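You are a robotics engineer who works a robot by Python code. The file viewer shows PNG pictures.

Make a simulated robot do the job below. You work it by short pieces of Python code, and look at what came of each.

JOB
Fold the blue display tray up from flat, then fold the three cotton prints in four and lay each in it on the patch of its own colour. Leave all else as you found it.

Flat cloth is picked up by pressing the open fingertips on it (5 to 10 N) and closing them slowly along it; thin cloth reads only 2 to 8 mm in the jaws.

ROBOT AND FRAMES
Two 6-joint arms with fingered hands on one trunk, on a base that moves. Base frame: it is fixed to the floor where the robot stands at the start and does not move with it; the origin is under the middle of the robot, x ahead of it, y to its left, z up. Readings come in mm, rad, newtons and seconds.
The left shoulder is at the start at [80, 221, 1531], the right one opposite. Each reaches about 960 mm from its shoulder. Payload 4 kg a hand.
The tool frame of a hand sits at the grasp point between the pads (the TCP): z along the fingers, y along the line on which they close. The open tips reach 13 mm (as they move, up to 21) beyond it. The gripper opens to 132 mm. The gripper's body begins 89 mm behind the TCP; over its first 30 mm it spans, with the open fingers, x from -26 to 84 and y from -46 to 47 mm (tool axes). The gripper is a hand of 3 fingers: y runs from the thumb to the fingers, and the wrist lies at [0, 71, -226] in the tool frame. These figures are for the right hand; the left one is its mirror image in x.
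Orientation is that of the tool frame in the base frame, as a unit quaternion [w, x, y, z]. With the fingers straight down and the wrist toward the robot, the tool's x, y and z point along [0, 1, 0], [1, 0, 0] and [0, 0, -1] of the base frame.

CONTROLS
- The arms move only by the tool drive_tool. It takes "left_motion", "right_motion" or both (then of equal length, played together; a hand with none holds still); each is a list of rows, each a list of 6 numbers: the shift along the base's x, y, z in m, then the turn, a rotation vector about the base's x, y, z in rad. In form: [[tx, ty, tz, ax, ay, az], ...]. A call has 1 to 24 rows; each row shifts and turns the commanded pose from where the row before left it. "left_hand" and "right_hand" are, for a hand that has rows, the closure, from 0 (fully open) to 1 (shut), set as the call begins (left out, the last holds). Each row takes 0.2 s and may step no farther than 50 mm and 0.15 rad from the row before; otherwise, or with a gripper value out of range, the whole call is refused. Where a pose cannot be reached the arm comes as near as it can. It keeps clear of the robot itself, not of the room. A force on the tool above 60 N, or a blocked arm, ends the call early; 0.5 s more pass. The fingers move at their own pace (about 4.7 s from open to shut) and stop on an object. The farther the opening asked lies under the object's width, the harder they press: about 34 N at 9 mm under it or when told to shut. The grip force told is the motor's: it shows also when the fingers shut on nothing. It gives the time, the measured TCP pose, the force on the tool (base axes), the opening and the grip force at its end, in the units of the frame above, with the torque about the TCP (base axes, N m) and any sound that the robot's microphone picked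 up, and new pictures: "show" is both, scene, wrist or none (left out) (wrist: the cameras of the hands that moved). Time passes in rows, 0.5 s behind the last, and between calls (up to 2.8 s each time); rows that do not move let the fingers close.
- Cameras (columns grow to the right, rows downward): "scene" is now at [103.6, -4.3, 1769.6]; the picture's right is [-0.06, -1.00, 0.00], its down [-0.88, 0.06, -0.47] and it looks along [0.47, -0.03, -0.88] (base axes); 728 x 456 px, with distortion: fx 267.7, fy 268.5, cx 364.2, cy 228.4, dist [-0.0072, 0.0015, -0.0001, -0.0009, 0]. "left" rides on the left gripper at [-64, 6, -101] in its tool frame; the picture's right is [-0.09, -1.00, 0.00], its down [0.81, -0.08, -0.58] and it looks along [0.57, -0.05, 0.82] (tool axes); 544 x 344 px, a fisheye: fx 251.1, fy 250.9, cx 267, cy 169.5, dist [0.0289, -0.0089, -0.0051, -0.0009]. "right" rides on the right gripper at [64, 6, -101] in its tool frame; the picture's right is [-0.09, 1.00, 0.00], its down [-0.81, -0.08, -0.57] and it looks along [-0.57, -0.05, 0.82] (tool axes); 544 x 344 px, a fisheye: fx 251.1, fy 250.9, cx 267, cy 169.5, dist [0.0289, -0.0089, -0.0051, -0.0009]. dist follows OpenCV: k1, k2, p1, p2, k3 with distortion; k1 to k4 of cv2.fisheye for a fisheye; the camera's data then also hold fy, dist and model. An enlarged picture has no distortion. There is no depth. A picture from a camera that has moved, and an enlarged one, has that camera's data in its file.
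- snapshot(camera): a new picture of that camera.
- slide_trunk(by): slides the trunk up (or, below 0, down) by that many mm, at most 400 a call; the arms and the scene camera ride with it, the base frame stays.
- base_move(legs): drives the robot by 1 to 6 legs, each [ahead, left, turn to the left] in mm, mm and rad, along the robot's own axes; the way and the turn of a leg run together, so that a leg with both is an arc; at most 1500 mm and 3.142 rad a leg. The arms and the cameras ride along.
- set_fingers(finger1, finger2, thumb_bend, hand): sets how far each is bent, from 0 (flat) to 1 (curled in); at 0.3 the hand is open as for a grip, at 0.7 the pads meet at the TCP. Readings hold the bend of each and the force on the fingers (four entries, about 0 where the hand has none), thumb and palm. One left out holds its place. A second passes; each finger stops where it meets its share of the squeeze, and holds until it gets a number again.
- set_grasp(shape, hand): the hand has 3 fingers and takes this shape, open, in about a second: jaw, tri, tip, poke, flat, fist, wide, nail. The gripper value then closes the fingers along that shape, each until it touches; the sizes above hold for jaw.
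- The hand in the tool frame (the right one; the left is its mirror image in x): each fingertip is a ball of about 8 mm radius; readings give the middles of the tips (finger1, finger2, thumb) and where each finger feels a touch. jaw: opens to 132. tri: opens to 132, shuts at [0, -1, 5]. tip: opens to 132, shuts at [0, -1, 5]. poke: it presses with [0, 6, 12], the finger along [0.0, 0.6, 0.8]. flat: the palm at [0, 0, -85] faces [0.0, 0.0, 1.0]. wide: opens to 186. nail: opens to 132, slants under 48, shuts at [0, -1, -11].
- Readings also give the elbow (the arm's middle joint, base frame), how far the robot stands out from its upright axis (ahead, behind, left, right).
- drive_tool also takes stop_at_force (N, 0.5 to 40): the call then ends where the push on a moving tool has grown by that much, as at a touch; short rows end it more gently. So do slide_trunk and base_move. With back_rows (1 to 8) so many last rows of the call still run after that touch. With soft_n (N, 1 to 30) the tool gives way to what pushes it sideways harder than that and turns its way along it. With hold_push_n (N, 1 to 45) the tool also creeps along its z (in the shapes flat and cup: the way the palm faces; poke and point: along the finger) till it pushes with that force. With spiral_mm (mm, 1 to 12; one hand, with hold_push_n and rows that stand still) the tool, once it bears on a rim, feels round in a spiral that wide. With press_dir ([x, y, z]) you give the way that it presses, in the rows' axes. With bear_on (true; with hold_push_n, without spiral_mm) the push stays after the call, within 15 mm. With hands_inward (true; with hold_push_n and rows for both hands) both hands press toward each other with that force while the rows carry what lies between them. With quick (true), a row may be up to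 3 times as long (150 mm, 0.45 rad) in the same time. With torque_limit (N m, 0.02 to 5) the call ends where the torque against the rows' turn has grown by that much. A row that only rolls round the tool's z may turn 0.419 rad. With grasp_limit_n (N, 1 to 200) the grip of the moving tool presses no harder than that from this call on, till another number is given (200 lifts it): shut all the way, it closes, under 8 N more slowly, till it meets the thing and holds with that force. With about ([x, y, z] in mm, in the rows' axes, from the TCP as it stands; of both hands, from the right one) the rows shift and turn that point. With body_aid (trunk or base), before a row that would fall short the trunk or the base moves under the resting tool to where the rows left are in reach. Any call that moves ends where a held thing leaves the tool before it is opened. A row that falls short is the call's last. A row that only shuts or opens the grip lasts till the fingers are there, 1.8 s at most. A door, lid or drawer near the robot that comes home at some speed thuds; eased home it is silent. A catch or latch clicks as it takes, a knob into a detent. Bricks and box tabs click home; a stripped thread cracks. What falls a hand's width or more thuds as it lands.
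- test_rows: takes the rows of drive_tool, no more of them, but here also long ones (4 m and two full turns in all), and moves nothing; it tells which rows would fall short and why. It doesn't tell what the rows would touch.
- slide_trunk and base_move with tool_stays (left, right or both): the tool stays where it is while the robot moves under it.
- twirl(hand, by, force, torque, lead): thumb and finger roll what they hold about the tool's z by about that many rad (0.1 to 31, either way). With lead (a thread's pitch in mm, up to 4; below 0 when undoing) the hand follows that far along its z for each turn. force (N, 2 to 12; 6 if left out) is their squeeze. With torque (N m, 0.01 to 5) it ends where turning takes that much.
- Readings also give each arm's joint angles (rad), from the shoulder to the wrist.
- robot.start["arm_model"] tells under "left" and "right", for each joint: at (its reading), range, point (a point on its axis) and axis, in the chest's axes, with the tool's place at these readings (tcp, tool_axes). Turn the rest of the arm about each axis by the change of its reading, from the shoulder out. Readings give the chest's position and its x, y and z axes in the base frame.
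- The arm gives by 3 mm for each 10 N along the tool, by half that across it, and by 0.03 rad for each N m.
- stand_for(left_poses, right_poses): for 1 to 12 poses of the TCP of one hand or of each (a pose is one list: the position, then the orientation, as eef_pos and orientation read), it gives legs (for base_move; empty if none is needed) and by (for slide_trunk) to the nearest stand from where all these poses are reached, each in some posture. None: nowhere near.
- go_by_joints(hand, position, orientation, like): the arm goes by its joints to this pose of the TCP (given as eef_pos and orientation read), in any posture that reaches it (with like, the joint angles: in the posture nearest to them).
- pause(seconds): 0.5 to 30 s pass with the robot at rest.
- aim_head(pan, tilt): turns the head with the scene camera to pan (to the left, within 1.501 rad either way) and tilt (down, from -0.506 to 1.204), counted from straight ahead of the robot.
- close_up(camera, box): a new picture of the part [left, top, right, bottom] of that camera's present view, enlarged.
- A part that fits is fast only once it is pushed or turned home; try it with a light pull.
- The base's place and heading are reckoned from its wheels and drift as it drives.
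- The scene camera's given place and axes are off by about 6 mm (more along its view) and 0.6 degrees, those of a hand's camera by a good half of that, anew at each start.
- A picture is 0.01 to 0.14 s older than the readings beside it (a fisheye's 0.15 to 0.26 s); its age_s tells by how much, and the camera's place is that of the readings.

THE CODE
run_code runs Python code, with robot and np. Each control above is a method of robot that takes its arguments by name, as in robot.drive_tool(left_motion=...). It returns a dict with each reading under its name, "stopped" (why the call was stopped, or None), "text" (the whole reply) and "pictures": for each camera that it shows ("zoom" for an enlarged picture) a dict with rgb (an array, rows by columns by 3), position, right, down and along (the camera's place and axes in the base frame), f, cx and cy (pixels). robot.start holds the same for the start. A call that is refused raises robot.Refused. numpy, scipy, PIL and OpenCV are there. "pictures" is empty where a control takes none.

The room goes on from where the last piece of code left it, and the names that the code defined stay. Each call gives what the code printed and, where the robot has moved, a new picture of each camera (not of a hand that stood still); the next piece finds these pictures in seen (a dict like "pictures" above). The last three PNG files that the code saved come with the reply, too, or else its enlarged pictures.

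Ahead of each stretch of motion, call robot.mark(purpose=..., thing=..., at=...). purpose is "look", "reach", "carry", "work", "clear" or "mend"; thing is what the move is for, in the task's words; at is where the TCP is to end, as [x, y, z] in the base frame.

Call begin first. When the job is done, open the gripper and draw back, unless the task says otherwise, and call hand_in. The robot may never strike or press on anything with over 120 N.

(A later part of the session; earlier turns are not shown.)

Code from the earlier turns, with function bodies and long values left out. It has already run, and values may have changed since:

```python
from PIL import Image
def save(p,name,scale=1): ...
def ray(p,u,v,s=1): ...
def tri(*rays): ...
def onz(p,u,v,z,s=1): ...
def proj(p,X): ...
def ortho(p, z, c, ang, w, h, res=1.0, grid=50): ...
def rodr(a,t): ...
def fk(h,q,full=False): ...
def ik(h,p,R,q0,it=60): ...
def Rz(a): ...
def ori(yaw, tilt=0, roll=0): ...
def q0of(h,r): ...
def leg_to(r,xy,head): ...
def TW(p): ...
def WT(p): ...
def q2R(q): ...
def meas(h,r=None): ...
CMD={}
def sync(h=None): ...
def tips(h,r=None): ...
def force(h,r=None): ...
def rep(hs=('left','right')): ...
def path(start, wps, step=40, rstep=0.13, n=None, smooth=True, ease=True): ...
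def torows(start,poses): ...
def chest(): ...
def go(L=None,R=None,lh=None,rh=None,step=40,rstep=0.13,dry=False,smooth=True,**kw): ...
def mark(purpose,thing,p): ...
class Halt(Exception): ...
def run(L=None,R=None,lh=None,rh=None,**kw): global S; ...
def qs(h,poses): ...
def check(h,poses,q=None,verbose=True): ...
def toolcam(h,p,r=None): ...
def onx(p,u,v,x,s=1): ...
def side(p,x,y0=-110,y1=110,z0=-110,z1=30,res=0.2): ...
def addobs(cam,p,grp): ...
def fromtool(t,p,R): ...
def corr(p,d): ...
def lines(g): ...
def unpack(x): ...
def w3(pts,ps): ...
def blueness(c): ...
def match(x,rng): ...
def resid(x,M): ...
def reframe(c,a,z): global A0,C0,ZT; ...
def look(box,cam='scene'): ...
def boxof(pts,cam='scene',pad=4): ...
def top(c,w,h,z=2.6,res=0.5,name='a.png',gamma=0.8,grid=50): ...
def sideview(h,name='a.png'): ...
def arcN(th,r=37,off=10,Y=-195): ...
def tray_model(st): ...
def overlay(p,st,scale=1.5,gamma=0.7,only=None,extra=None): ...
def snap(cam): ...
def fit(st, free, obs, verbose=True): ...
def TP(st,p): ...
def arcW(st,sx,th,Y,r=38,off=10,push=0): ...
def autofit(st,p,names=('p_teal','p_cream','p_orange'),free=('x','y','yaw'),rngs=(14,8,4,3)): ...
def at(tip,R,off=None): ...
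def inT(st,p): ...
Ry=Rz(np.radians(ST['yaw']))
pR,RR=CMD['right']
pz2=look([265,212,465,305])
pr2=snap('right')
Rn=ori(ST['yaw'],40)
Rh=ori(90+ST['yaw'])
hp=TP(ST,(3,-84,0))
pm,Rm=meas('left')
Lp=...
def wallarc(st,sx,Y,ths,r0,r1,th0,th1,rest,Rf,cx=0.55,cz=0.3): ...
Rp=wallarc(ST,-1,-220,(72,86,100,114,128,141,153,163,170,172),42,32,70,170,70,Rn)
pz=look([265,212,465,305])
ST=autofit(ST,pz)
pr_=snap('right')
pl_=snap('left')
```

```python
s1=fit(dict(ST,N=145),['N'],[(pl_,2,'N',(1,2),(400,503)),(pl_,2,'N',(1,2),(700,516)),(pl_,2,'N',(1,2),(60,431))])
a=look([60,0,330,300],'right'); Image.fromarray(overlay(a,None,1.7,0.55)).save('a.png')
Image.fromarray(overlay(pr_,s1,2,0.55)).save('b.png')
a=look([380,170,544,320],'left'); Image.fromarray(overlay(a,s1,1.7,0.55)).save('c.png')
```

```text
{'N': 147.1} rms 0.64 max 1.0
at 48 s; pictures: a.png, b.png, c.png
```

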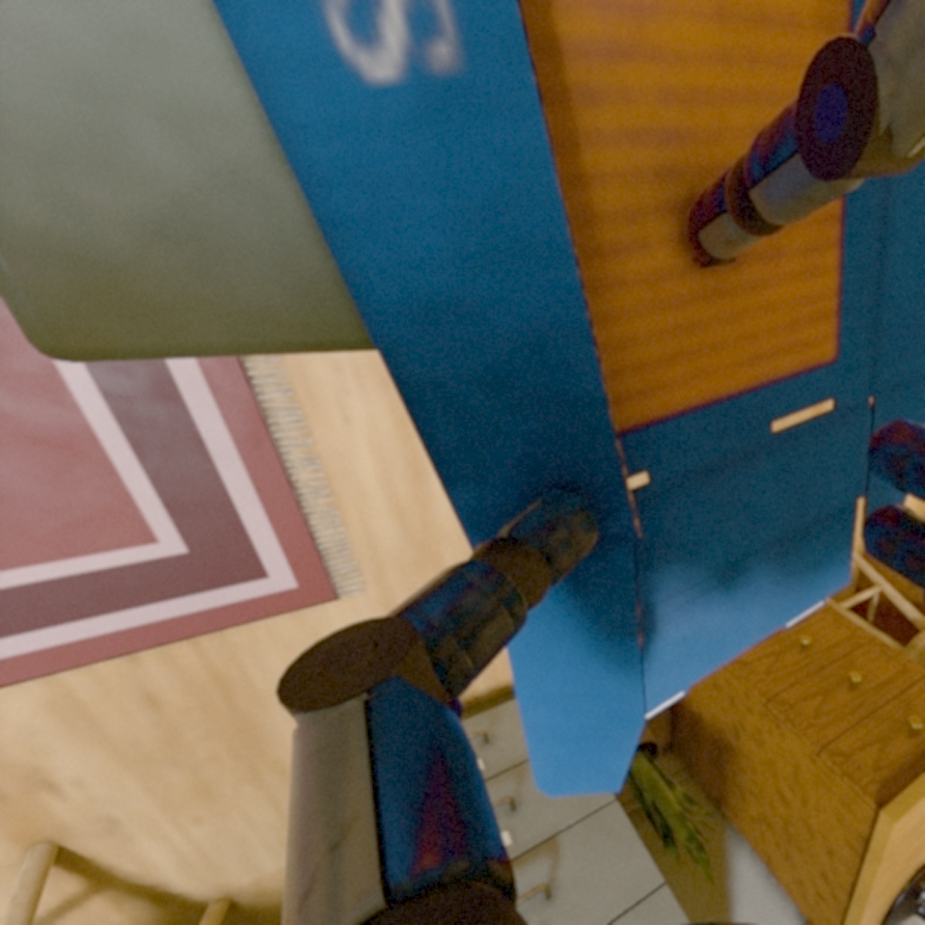

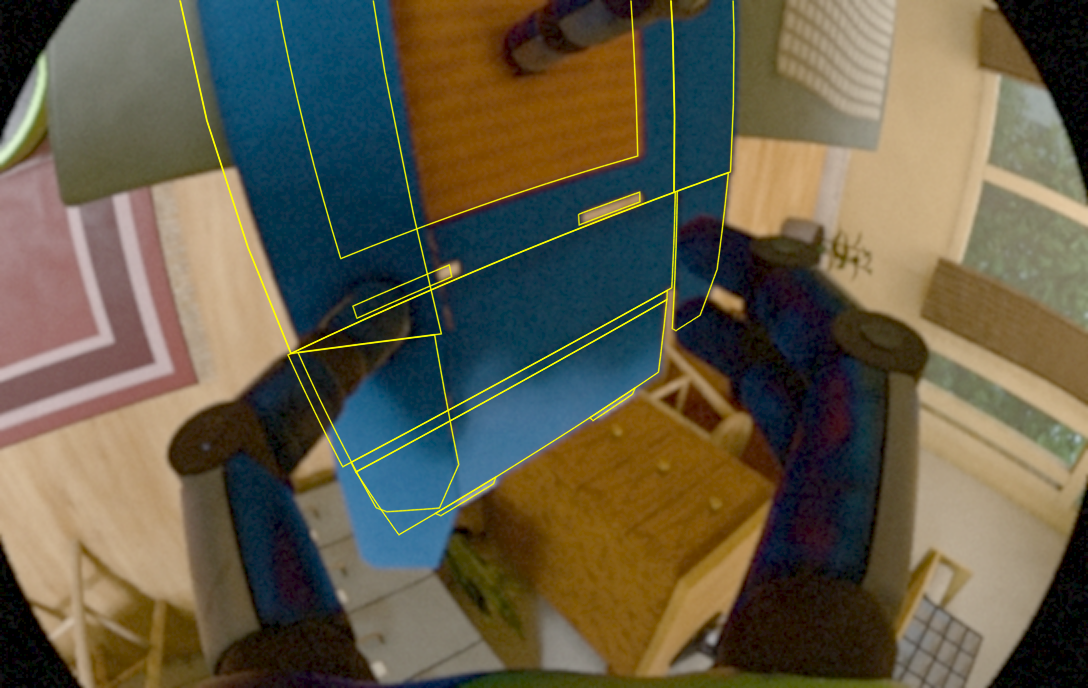

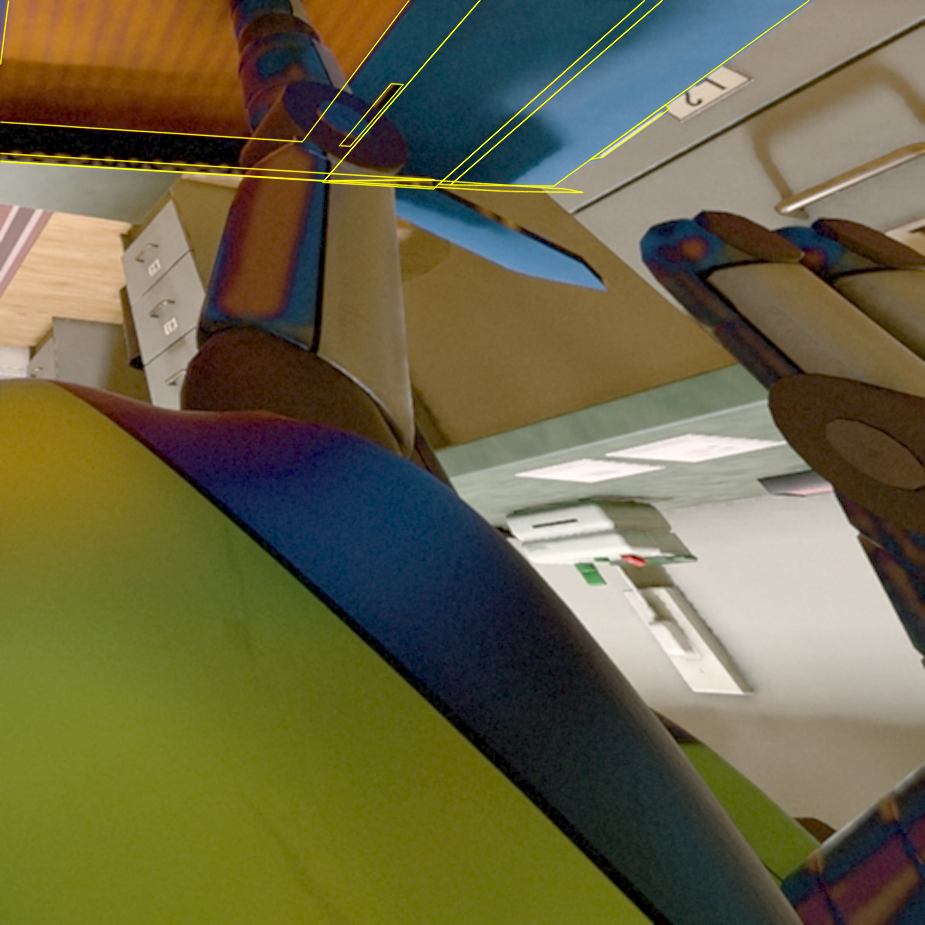

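```python
pR,RR=CMD['right']; pm,Rm=meas('left')
mark('clear','near long wall of the blue display tray',(-90,-310,90))
Rp=[at(TP(ST,(-64,-220,28)),RR),at(TP(ST,(-78,-220,37)),RR),at(TP(ST,(-94,-220,43)),RR),at(TP(ST,(-110,-222,52)),ori(13,40))]
Rp+=path(Rp[-1],[(np.array([-70,-335,100.]),ori(45,38)),(np.array([10,-360,100.]),ori(100,35))],rstep=0.14)
Lp=[CMD['left']]*4+path(CMD['left'],[(np.r_[pm[:2],8],Rh),(np.r_[pm[:2]+[0,-12],8],Rh)],n=len(Rp)-4)
run(Lp,Rp); rep()
mark('reach','far long wall of the blue display tray',(110,-285,25))
S=robot.slide_trunk(by=-150,tool_stays='both'); rep()
BOX=[255,185,490,300]
pz=look(BOX); ST=autofit(dict(ST,y=ST['y']-10),pz); Image.fromarray(overlay(pz,dict(ST,N=77),2)).save('a.png')
```

```text
t 51.9 stopped: None
  left p [ -18.1 -161.6   14.1] cmd-p [-2.8 -0.4 -6.1] drot [-0.004, 0.002, 0.001] F [-1.1  7.7 17.3] open 130.3 grip 0.1 ff [2.2, 6.7, 0.0, 0.0, 8.3, 0.1] q [-0.64  0.51  0.68  0.65 -0.76  2.  ]
  right p [   9.8 -361.   100.4] cmd-p [ 0.2  1.  -0.4] drot [-0.002, -0.001, 0.001] F [-0.9  0.4 -0.2] open 72.0 grip 0.0 ff [0.0, 0.1, 0.0, 0.0, 0.1, 0.0] q [ 0.41  0.39  1.1  -0.05 -1.45 -2.16]
t 54.8 stopped: None
  left p [ -18.8 -163.1   13.8] cmd-p [-2.   1.1 -5.8] drot [-0.004, 0.004, 0.003] F [ 3.1  0.  10.7] open 131.8 grip 0.0 ff [2.7, 3.5, 0.0, 0.0, 4.4, 0.0] q [-0.64  0.37  1.34  0.46 -1.21  2.34]
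  right p [  10.5 -361.3   99.2] cmd-p [-0.5  1.3  0.8] drot [-0.002, 0.0, 0.004] F [-1.2  0.5 -0.3] open 72.0 grip 0.0 ff [0.0, 0.1, 0.0, 0.0, 0.0, 0.0] q [ 0.41  0.4   1.52 -0.05 -1.88 -2.19]
{'x': -38.9, 'y': -74.0, 'yaw': 10.0} rms 0.41 max 1.1
edge points 31
at 55 s; pictures: scene, right, left, a.png
```

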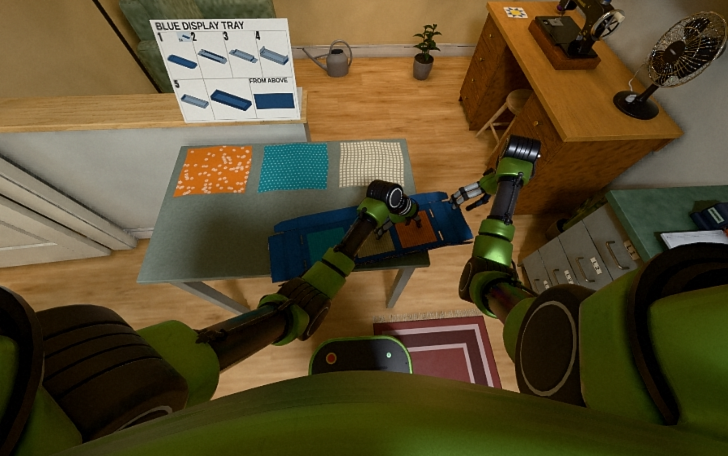

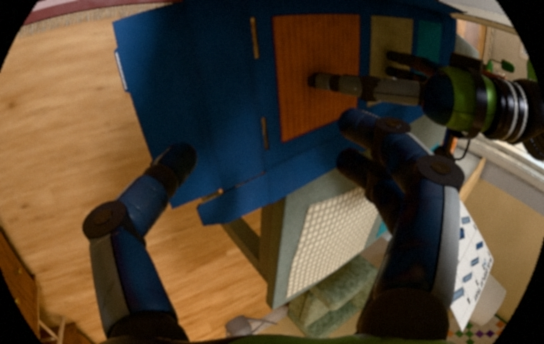

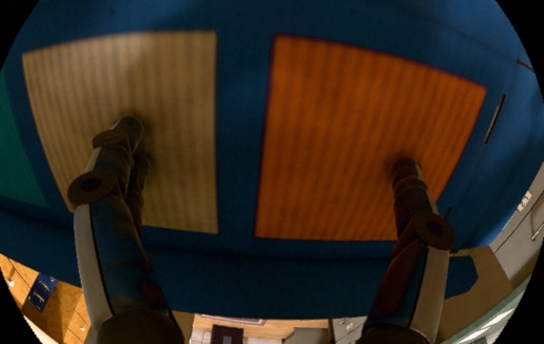

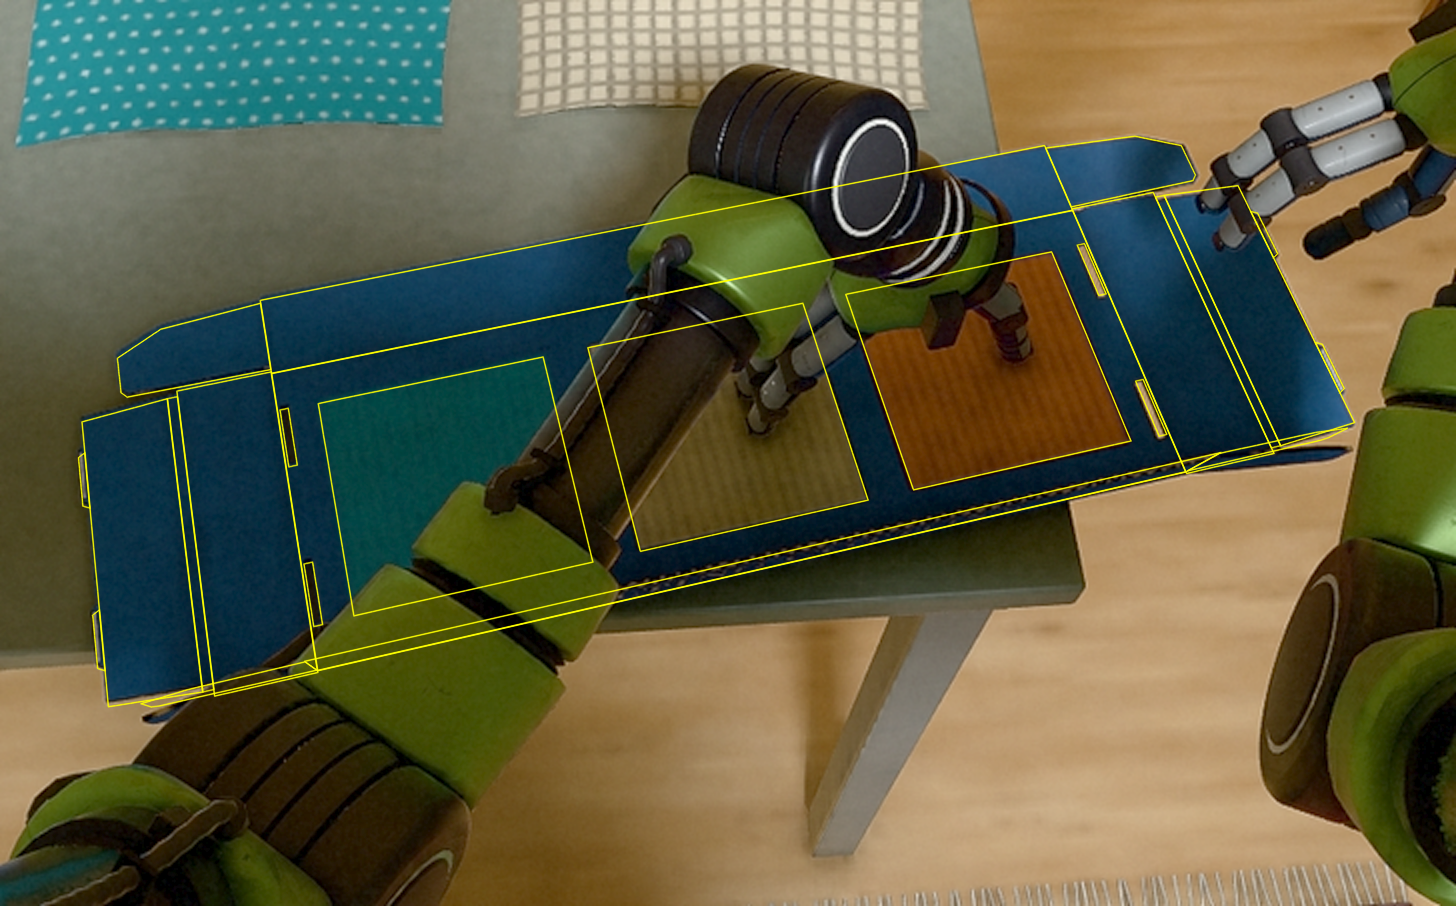

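```python
ST.update(N=75,NR=-6,NL=-6)
def handcaps(h,pose,c):
    p,R=pose; sg=1 if h=='right' else -1
    pip=np.array([np.interp(c,[0,0.45,1],[60,57,42]),np.interp(c,[0,0.45,1],[-50,-45,-38])]); dip=np.array([np.interp(c,[0,0.45,1],[70,48,22]),np.interp(c,[0,0.45,1],[-20,-17,-14])]); tip=np.array([74.5-66*c,4.5])
    C=[]
    for x,s,nm in ((12,1,'f'),(-12,1,'f'),(0,-1,'t')):
        J=[np.array([x,s*a[0],a[1]]) for a in ((27,-92),pip,dip,tip)]
        C+=[(nm+'0',J[0],J[1],11),(nm+'1',J[1],J[2],9.5),(nm+'2',J[2],J[3],8)]
    C+=[('body',np.array([0,-15,-112]),np.array([0,15,-115]),32),('neck',np.array([0,15,-150]),np.array([0,50,-200]),32),('wrist',np.array([-25,71,-226]),np.array([25,71,-226]),48),('cam',np.array([sg*30,6,-125]),np.array([sg*70,6,-108]),16)]
    return [(n,p+R@a,p+R@b,r) for n,a,b,r in C]
def armcaps(h,q):
    c,Rc=chest(); _,_,pts,_=fk(h,q,True); P=[WT(c+Rc@x) for x in pts]
    return [('fore',P[2],P[4],45),('upper',P[1],P[2],60)]
def capd(A,B):
    best=(1e9,'');t=np.linspace(0,1,9)[:,None]
    for n,a,b,r in A:
        pa=a+t*(b-a)
        for m,c,d,s in B:
            u=np.clip((pa-c)@(d-c)/max(1e-9,(d-c)@(d-c)),0,1)[:,None]; dd=np.linalg.norm(pa-(c+u*(d-c)),axis=1).min()-r-s
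            if dd<best[0]: best=(round(float(dd),1),n+'/'+m)
    return best
def clear2(Lp,Rp,lc,rc):
    n=max(len(Lp),len(Rp)); Lp=list(Lp)+[Lp[-1]]*(n-len(Lp)); Rp=list(Rp)+[Rp[-1]]*(n-len(Rp))
    ql=qs('left',Lp)[:,:6]; qr=qs('right',Rp)[:,:6]
    return min(capd(handcaps('left',a,lc)+armcaps('left',x),handcaps('right',b,rc)+armcaps('right',y)) for a,b,x,y in zip(Lp,Rp,ql,qr))
for yw in (150,155,160,165):
  for tl_ in (30,38):
    Rf=ori(yw,tl_)
    pre=path(CMD['right'],[(np.array([90,-330,85.]),ori(140,tl_)),at(TP(ST,(158,-226,20)),Rf),at(TP(ST,(150,-222,-14)),Rf),at(arcW(ST,1,-8,-220,r=40),Rf)],step=30,rstep=0.14)
    arc=wallarc(ST,1,-220,(2,14,28,42,56,70,84,98,112,126,137,144),42,34,40,145,0,Rf)
    print(yw,tl_,clear2([meas('left')],pre+arc,0,0.45),end=' '); check('right',pre+arc)
```

```text
150 30 (-5.9, 't0/f2') right n 24 err [0.05 0.  ] margin [1.48 1.42 0.71 2.8  0.15 0.25] min|q5| 1.34 end [ 0.11  0.42  1.38 -0.05 -1.64 -2.75]
150 38 (5.4, 't0/f2') right n 24 err [6.33 0.  ] margin [1.48 1.2  0.27 2.81 0.15 0.23] min|q5| 1.22 end [ 0.13  0.51  1.21  0.01 -1.7  -2.77]
155 30 (-2.9, 't0/f2') right n 24 err [0.05 0.  ] margin [1.48 1.41 0.7  2.8  0.15 0.17] min|q5| 1.33 end [ 0.11  0.42  1.38 -0.03 -1.64 -2.84]
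155 38 (7.2, 't0/f2') right n 23 err [1104.2     3.14] margin [1.43 0.   0.   0.54 0.   0.  ] min|q5| 0.4 end [ 0.23  2.16  0.03 -0.2   2.01 -3.  ]
160 30 (2.2, 't0/f2') right n 23 err [0.05 0.  ] margin [1.48 1.41 0.71 2.8  0.16 0.08] min|q5| 1.33 end [ 0.11  0.42  1.38 -0.02 -1.63 -2.92]
160 38 (10.1, 't0/f2') right n 23 err [546.86   3.07] margin [1.48 1.   0.   0.   0.   0.11] min|q5| 1.15 end [0.12 0.52 1.23 2.86 1.72 0.21]
165 30 (8.4, 't0/f2') right n 24 err [0.05 0.  ] margin [1.48 1.41 0.7  2.8  0.15 0.  ] min|q5| 1.32 end [ 0.1   0.42  1.38 -0.01 -1.63 -3.  ]
165 38 (-16.3, 'wrist/fore') right n 24 err [513.91   3.12] margin [1.48 1.11 0.   1.04 0.   0.  ] min|q5| 1.16 end [ 0.11  0.53  1.2   0.01 -1.69 -3.  ]
at 55 s; pictures: none, as the robot has not moved
```

```python
Rf=lambda t: ori(160,np.interp(t,[30,140],[32,46]))
pre=path(CMD['right'],[(np.array([80,-325,85.]),ori(140,31)),at(TP(ST,(153,-226,22)),Rf(0)),at(TP(ST,(148,-222,-13)),Rf(0)),at(arcW(ST,1,-8,-219,r=41),Rf(0))],step=28,rstep=0.14)
arc=wallarc(ST,1,-219,(2,14,28,42,56,70,84,98,112,126,137,144),42,34,40,145,0,Rf)
print(clear2([meas('left')],pre+arc,0,0.45)); ok=check('right',pre+arc)
hp=CMD['left'][0].copy(); hp[2]=-2
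if ok:
    mark('reach','far long wall of the blue display tray',pre[-1][0])
    run([CMD['left']]*(len(pre)-4)+path(CMD['left'],[(hp,Rh)],n=4),pre); rep(); print(inT(ST,tips('right')))
    pz=look(BOX); ST=autofit(ST,pz); Image.fromarray(overlay(pz,ST,2)).save('a.png'); Image.fromarray(overlay(snap('right'),ST,2)).save('b.png')
```

```text
(19.3, 't0/f2')
right n 24 err [0.04 0.  ] margin [1.48 1.39 0.66 2.8  0.15 0.06] min|q5| 1.33 end [ 0.13  0.64  0.98  0.04 -1.72 -2.94]
t 57.7 stopped: None
  left p [ -18.2 -165.1   13. ] cmd-p [ -2.6   3.1 -15. ] drot [0.001, 0.008, 0.001] F [-1.9  0.3 31.2] open 131.8 grip 0.0 ff [11.5, 6.2, 0.1, 0.0, 13.7, 0.0] q [-0.64  0.38  1.32  0.46 -1.19  2.33]
  right p [  91.1 -256.    13.8] cmd-p [-1.4  0.5 -0.1] drot [0.002, 0.004, -0.002] F [ 3.5  0.1 -1.6] open 73.9 grip 0.1 ff [0.0, 0.1, 0.0, 0.2, 3.8, 0.0] q [ 0.07  0.65  0.87 -0.02 -1.39 -2.88]
[[  55.78 -192.92   32.73]
 [  67.41 -171.23   33.28]
 [ 130.55 -220.9   -15.  ]]
{'x': -38.4, 'y': -74.0, 'yaw': 9.9} rms 0.37 max 0.8
edge points 29
at 58 s; pictures: scene, right, a.png, b.png
```

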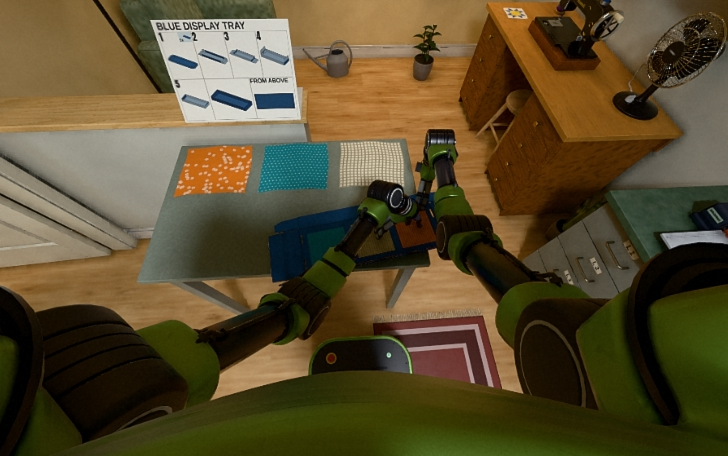

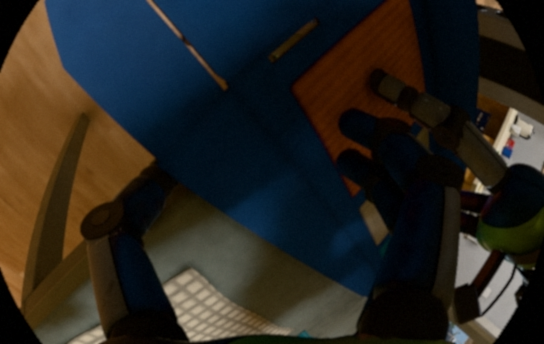

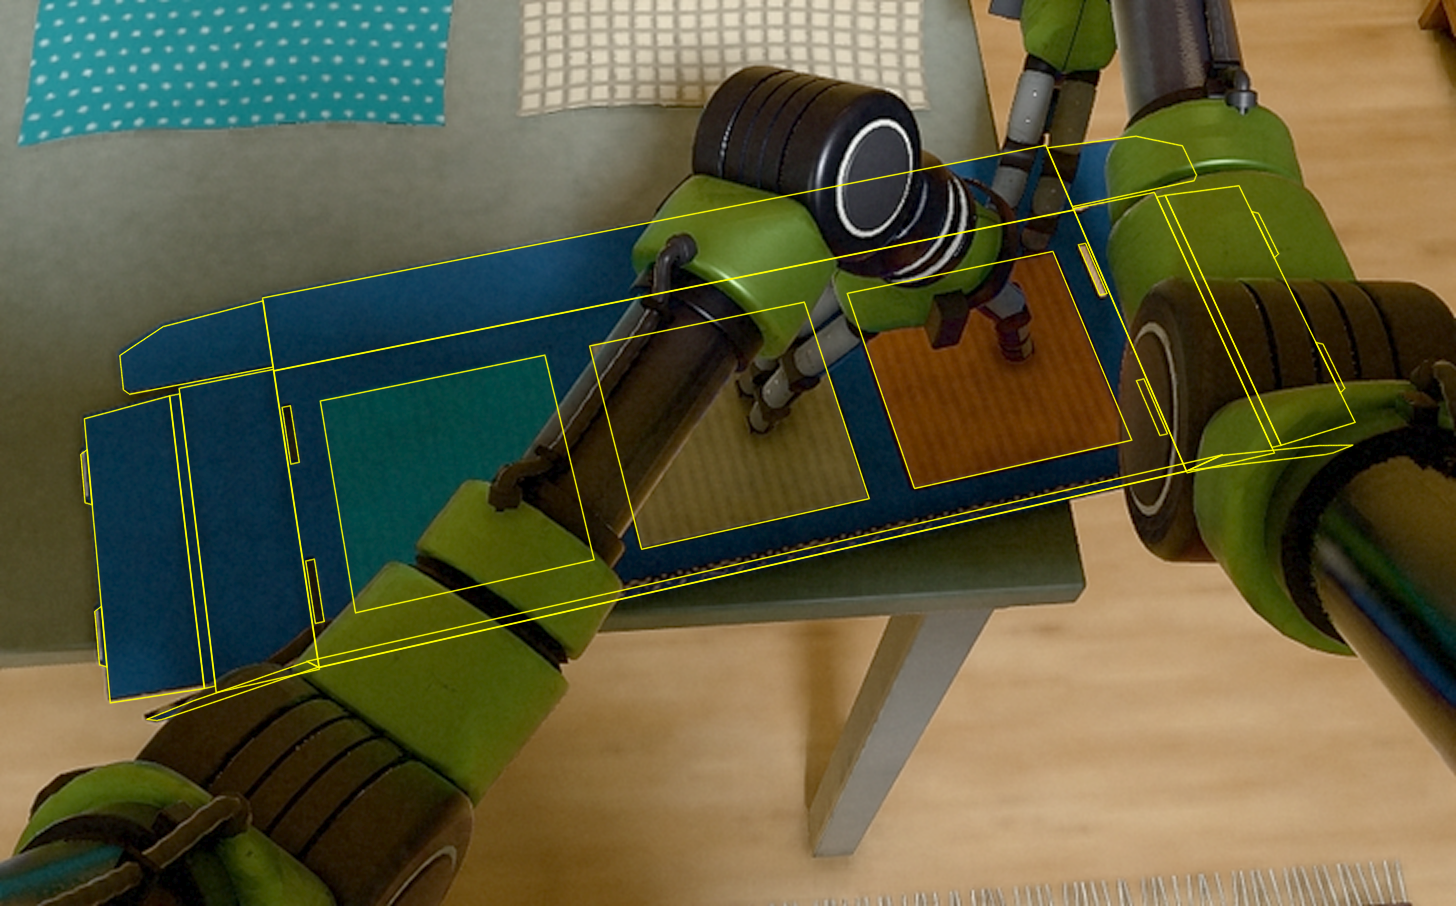

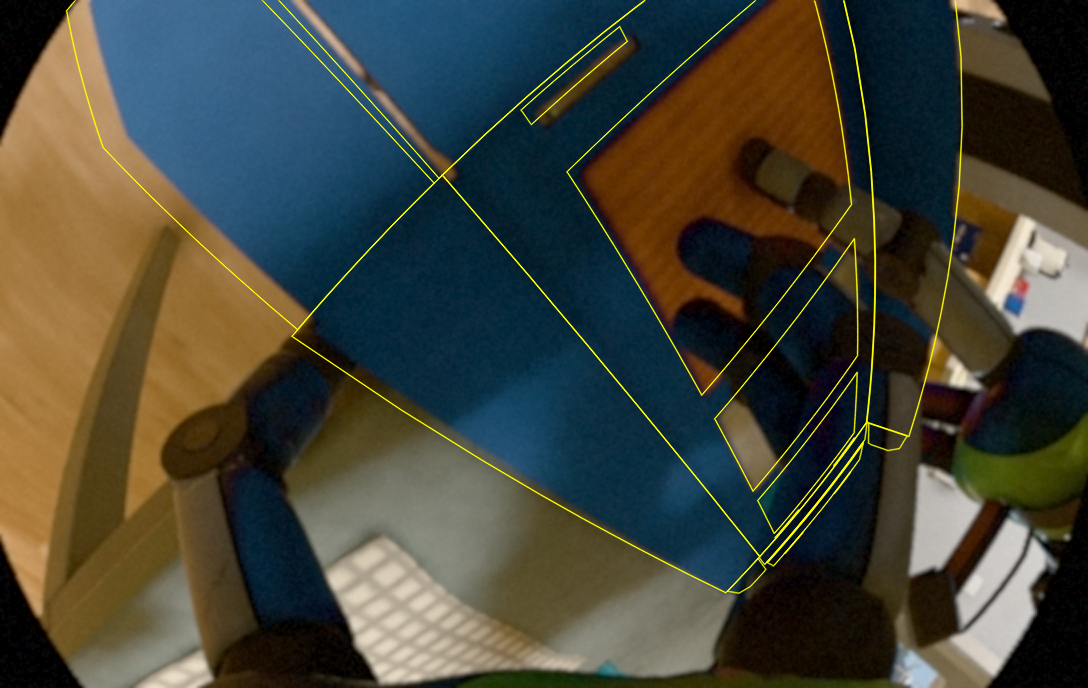

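```python
arc=wallarc(ST,1,-219,(2,14,28,42,56,70,84,98,112,126,137,143),42,35,40,145,0,Rf)
mark('work','far long wall of the blue display tray',arc[-1][0])
run(None,arc[:6]); rep(); print(inT(ST,tips('right'))[2])
f=np.linalg.norm(force('right'))
if 4<f<26 and meas('left')[0][2]<17:
    run(None,arc[6:]); rep(); print(inT(ST,tips('right'))[2])
pz=look(BOX); ST=autofit(ST,pz); pr_=snap('right'); Image.fromarray(overlay(pz,dict(ST,F=140),2)).save('a.png'); Image.fromarray(overlay(pr_,dict(ST,F=140),2)).save('b.png')
```

```text
t 59.6 stopped: None
  left p [ -20.1 -165.6   13.2] cmd-p [ -0.7   3.7 -15.2] drot [-0.008, 0.003, 0.007] F [-7.9  1.2 32.8] open 131.0 grip 0.1 ff [9.8, 9.4, 0.0, 0.0, 13.5, 0.1] q [-0.64  0.38  1.33  0.46 -1.21  2.34]
  right p [  71.2 -261.7   62.8] cmd-p [-1.2  1.1  5. ] drot [-0.008, -0.002, -0.003] F [  8.6  -0.2 -15.5] open 77.8 grip 0.0 ff [0.0, 0.1, 0.0, 0.0, 15.7, 0.0] q [ 0.1   0.64  1.02  0.02 -1.61 -2.91]
[ 109.04 -222.15   28.96]
t 61.5 stopped: None
  left p [ -20.8 -165.1   13.1] cmd-p [ -0.1   3.1 -15.1] drot [-0.008, 0.001, 0.011] F [-5.4 -1.2 30.1] open 130.8 grip 0.1 ff [6.7, 12.1, 0.0, 0.1, 10.8, 0.0] q [-0.64  0.38  1.31  0.47 -1.21  2.33]
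  right p [  35.9 -271.2   66.8] cmd-p [-3.8  1.4 -3.7] drot [-0.001, 0.014, -0.002] F [5.  2.  8.3] open 60.0 grip 0.1 ff [0.1, 0.0, 0.1, 0.1, 12.0, 0.0] q [ 0.13  0.63  1.    0.04 -1.72 -2.94]
[  57.09 -216.48   42.03]
{'x': -40.3, 'y': -75.6, 'yaw': 9.1} rms 0.56 max 1.6
edge points 24
at 62 s; pictures: scene, right, a.png, b.png
```

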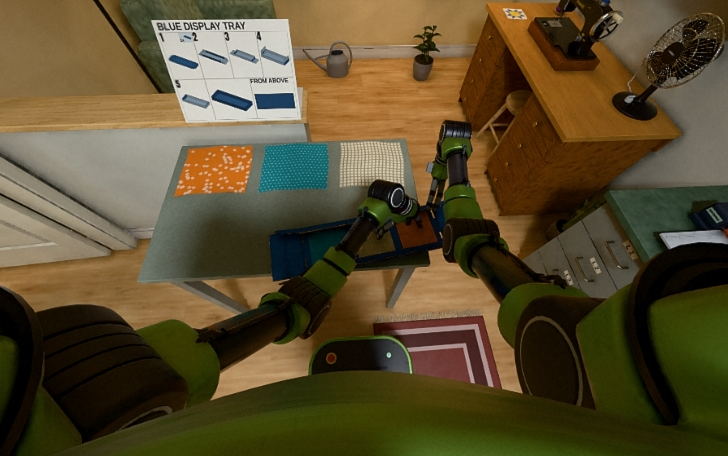

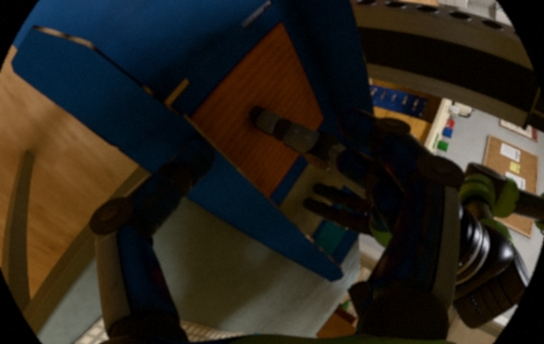

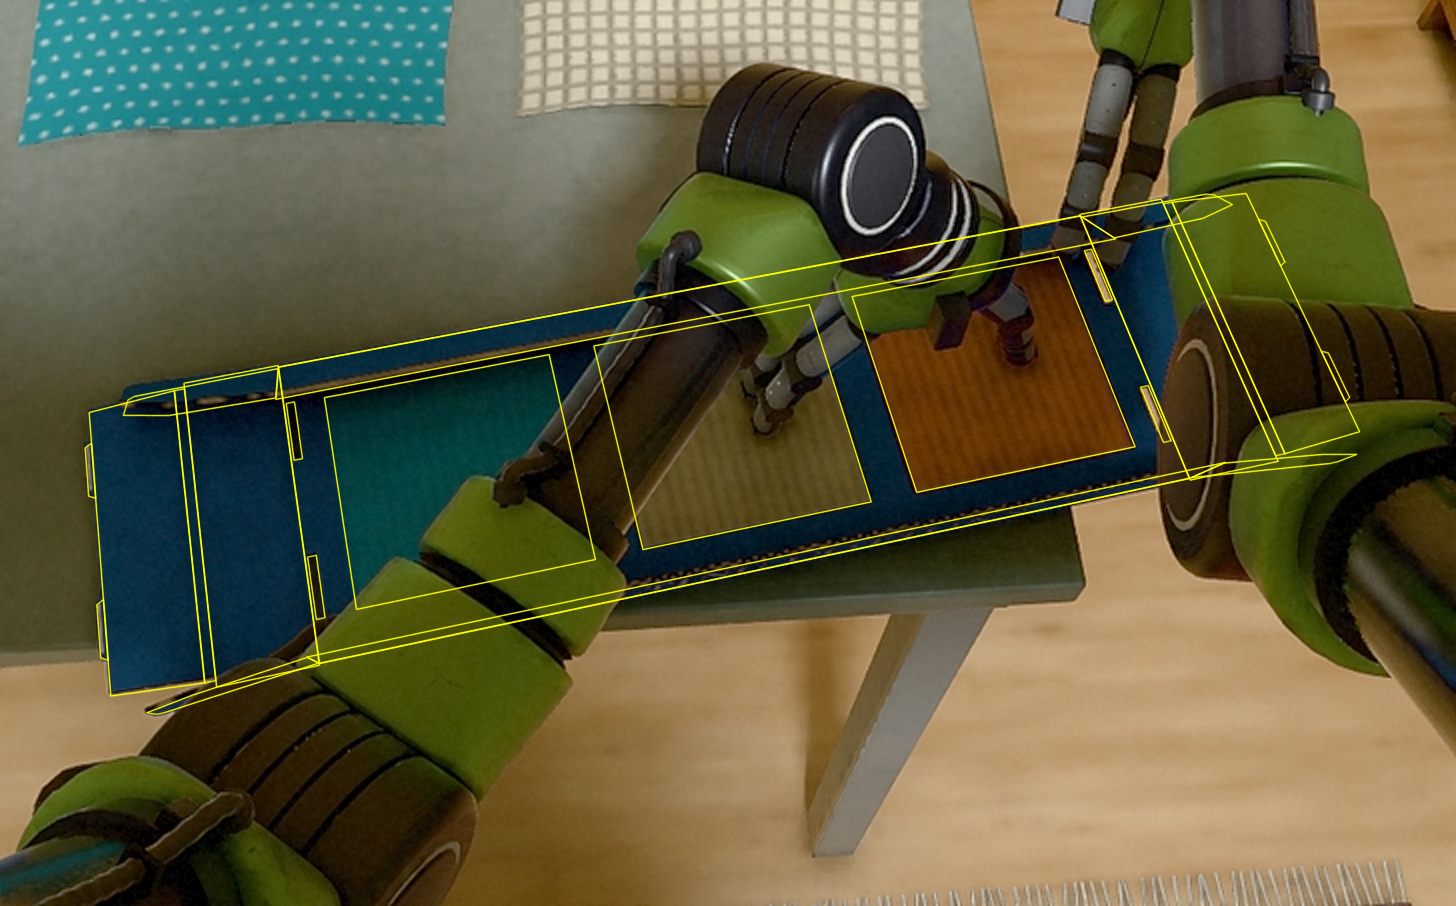

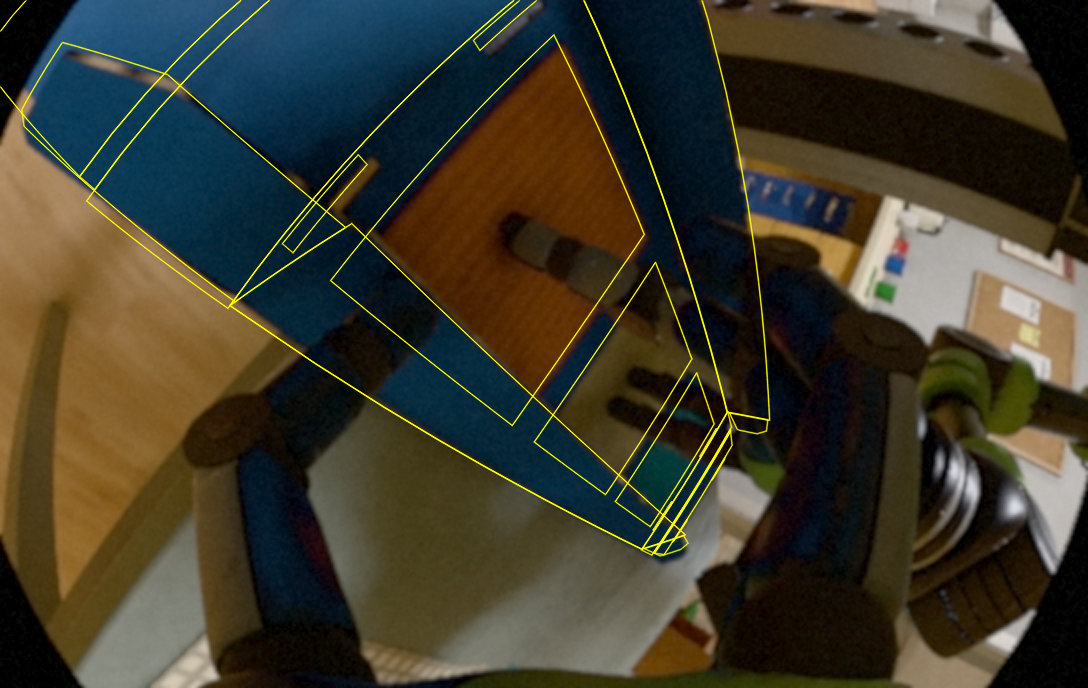

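```python
Ry=Rz(np.radians(ST['yaw'])); pR,RR=CMD['right']
mark('work','far long wall of the blue display tray',pR+Ry@[2,0,-9])
run(None,[(pR+Ry@[1,0,-5],RR),(pR+Ry@[2,0,-9],RR)]); rep(['right']); print(inT(ST,tips('right'))[2])
pz0=look(BOX)
def earpt(st,w,e,a,r=45,j=24,off=10):
    sx=-1 if w=='N' else 1; sy=-1 if e=='R' else 1; t=np.radians(st[w]); a=np.radians(a)
    u=np.array([sx*np.cos(t),0,np.sin(t)]); nin=np.array([-sx*np.sin(t),0,np.cos(t)]); ey=np.array([0,sy,0.])
    v=ey*np.cos(a)+nin*np.sin(a); n=ey*np.sin(a)-nin*np.cos(a)
    return TP(st,np.array([sx*87,sy*235.5,2.6])+u*j+v*r+n*off)
ST['F']=75
mark('clear','far long wall of the blue display tray',earpt(ST,'F','R',-20))
Rp=path(CMD['right'],[at(TP(ST,(75,-218,38)),ori(160,46)),at(TP(ST,(104,-222,42)),ori(158,43)),at(TP(ST,(128,-245,40)),ori(150,38))],step=16)
pm,Rm=meas('left')
run([CMD['left']]*(len(Rp)-3)+path(CMD['left'],[(np.r_[pm[:2],10],Rh)],n=3),Rp); rep()
pz=look(BOX); ST=autofit(ST,pz); Image.fromarray(overlay(pz,ST,2)).save('b.png'); Image.fromarray(overlay(pz0,dict(ST,F=145),2)).save('a.png'); pr_=snap('right'); Image.fromarray(overlay(pr_,ST,2)).save('c.png')
```

```text
t 63.1 stopped: None
  right p [  40.9 -271.2   63.1] cmd-p [-6.9  1.7 -9. ] drot [0.006, 0.033, -0.005] F [ 6.4  0.9 23.1] open 72.2 grip 0.0 ff [0.0, 0.0, 0.1, 0.1, 22.3, 0.1] q [ 0.13  0.64  0.98  0.04 -1.7  -2.94]
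[  75.41 -220.8    29.48]
t 65.9 stopped: None
  left p [ -20.1 -166.7   14.6] cmd-p [-0.6  1.  -4.6] drot [-0.004, 0.0, 0.003] F [-0.5  0.1  8.1] open 130.8 grip 0.0 ff [2.1, 2.7, 0.1, 0.0, 3.9, 0.1] q [-0.65  0.38  1.33  0.46 -1.21  2.34]
  right p [  96.7 -281.4   71. ] cmd-p [-0.3  0.5 -0. ] drot [-0.001, 0.002, -0.001] F [-1.3 -0.3 -1.3] open 71.8 grip 0.1 ff [0.1, 0.0, 0.0, 0.0, 0.0, 0.1] q [ 0.15  0.74  0.86  0.01 -1.57 -2.79]
{'x': -40.6, 'y': -75.6, 'yaw': 9.3} rms 0.43 max 0.8
edge points 30
at 66 s; pictures: scene, right, b.png, a.png, c.png
```

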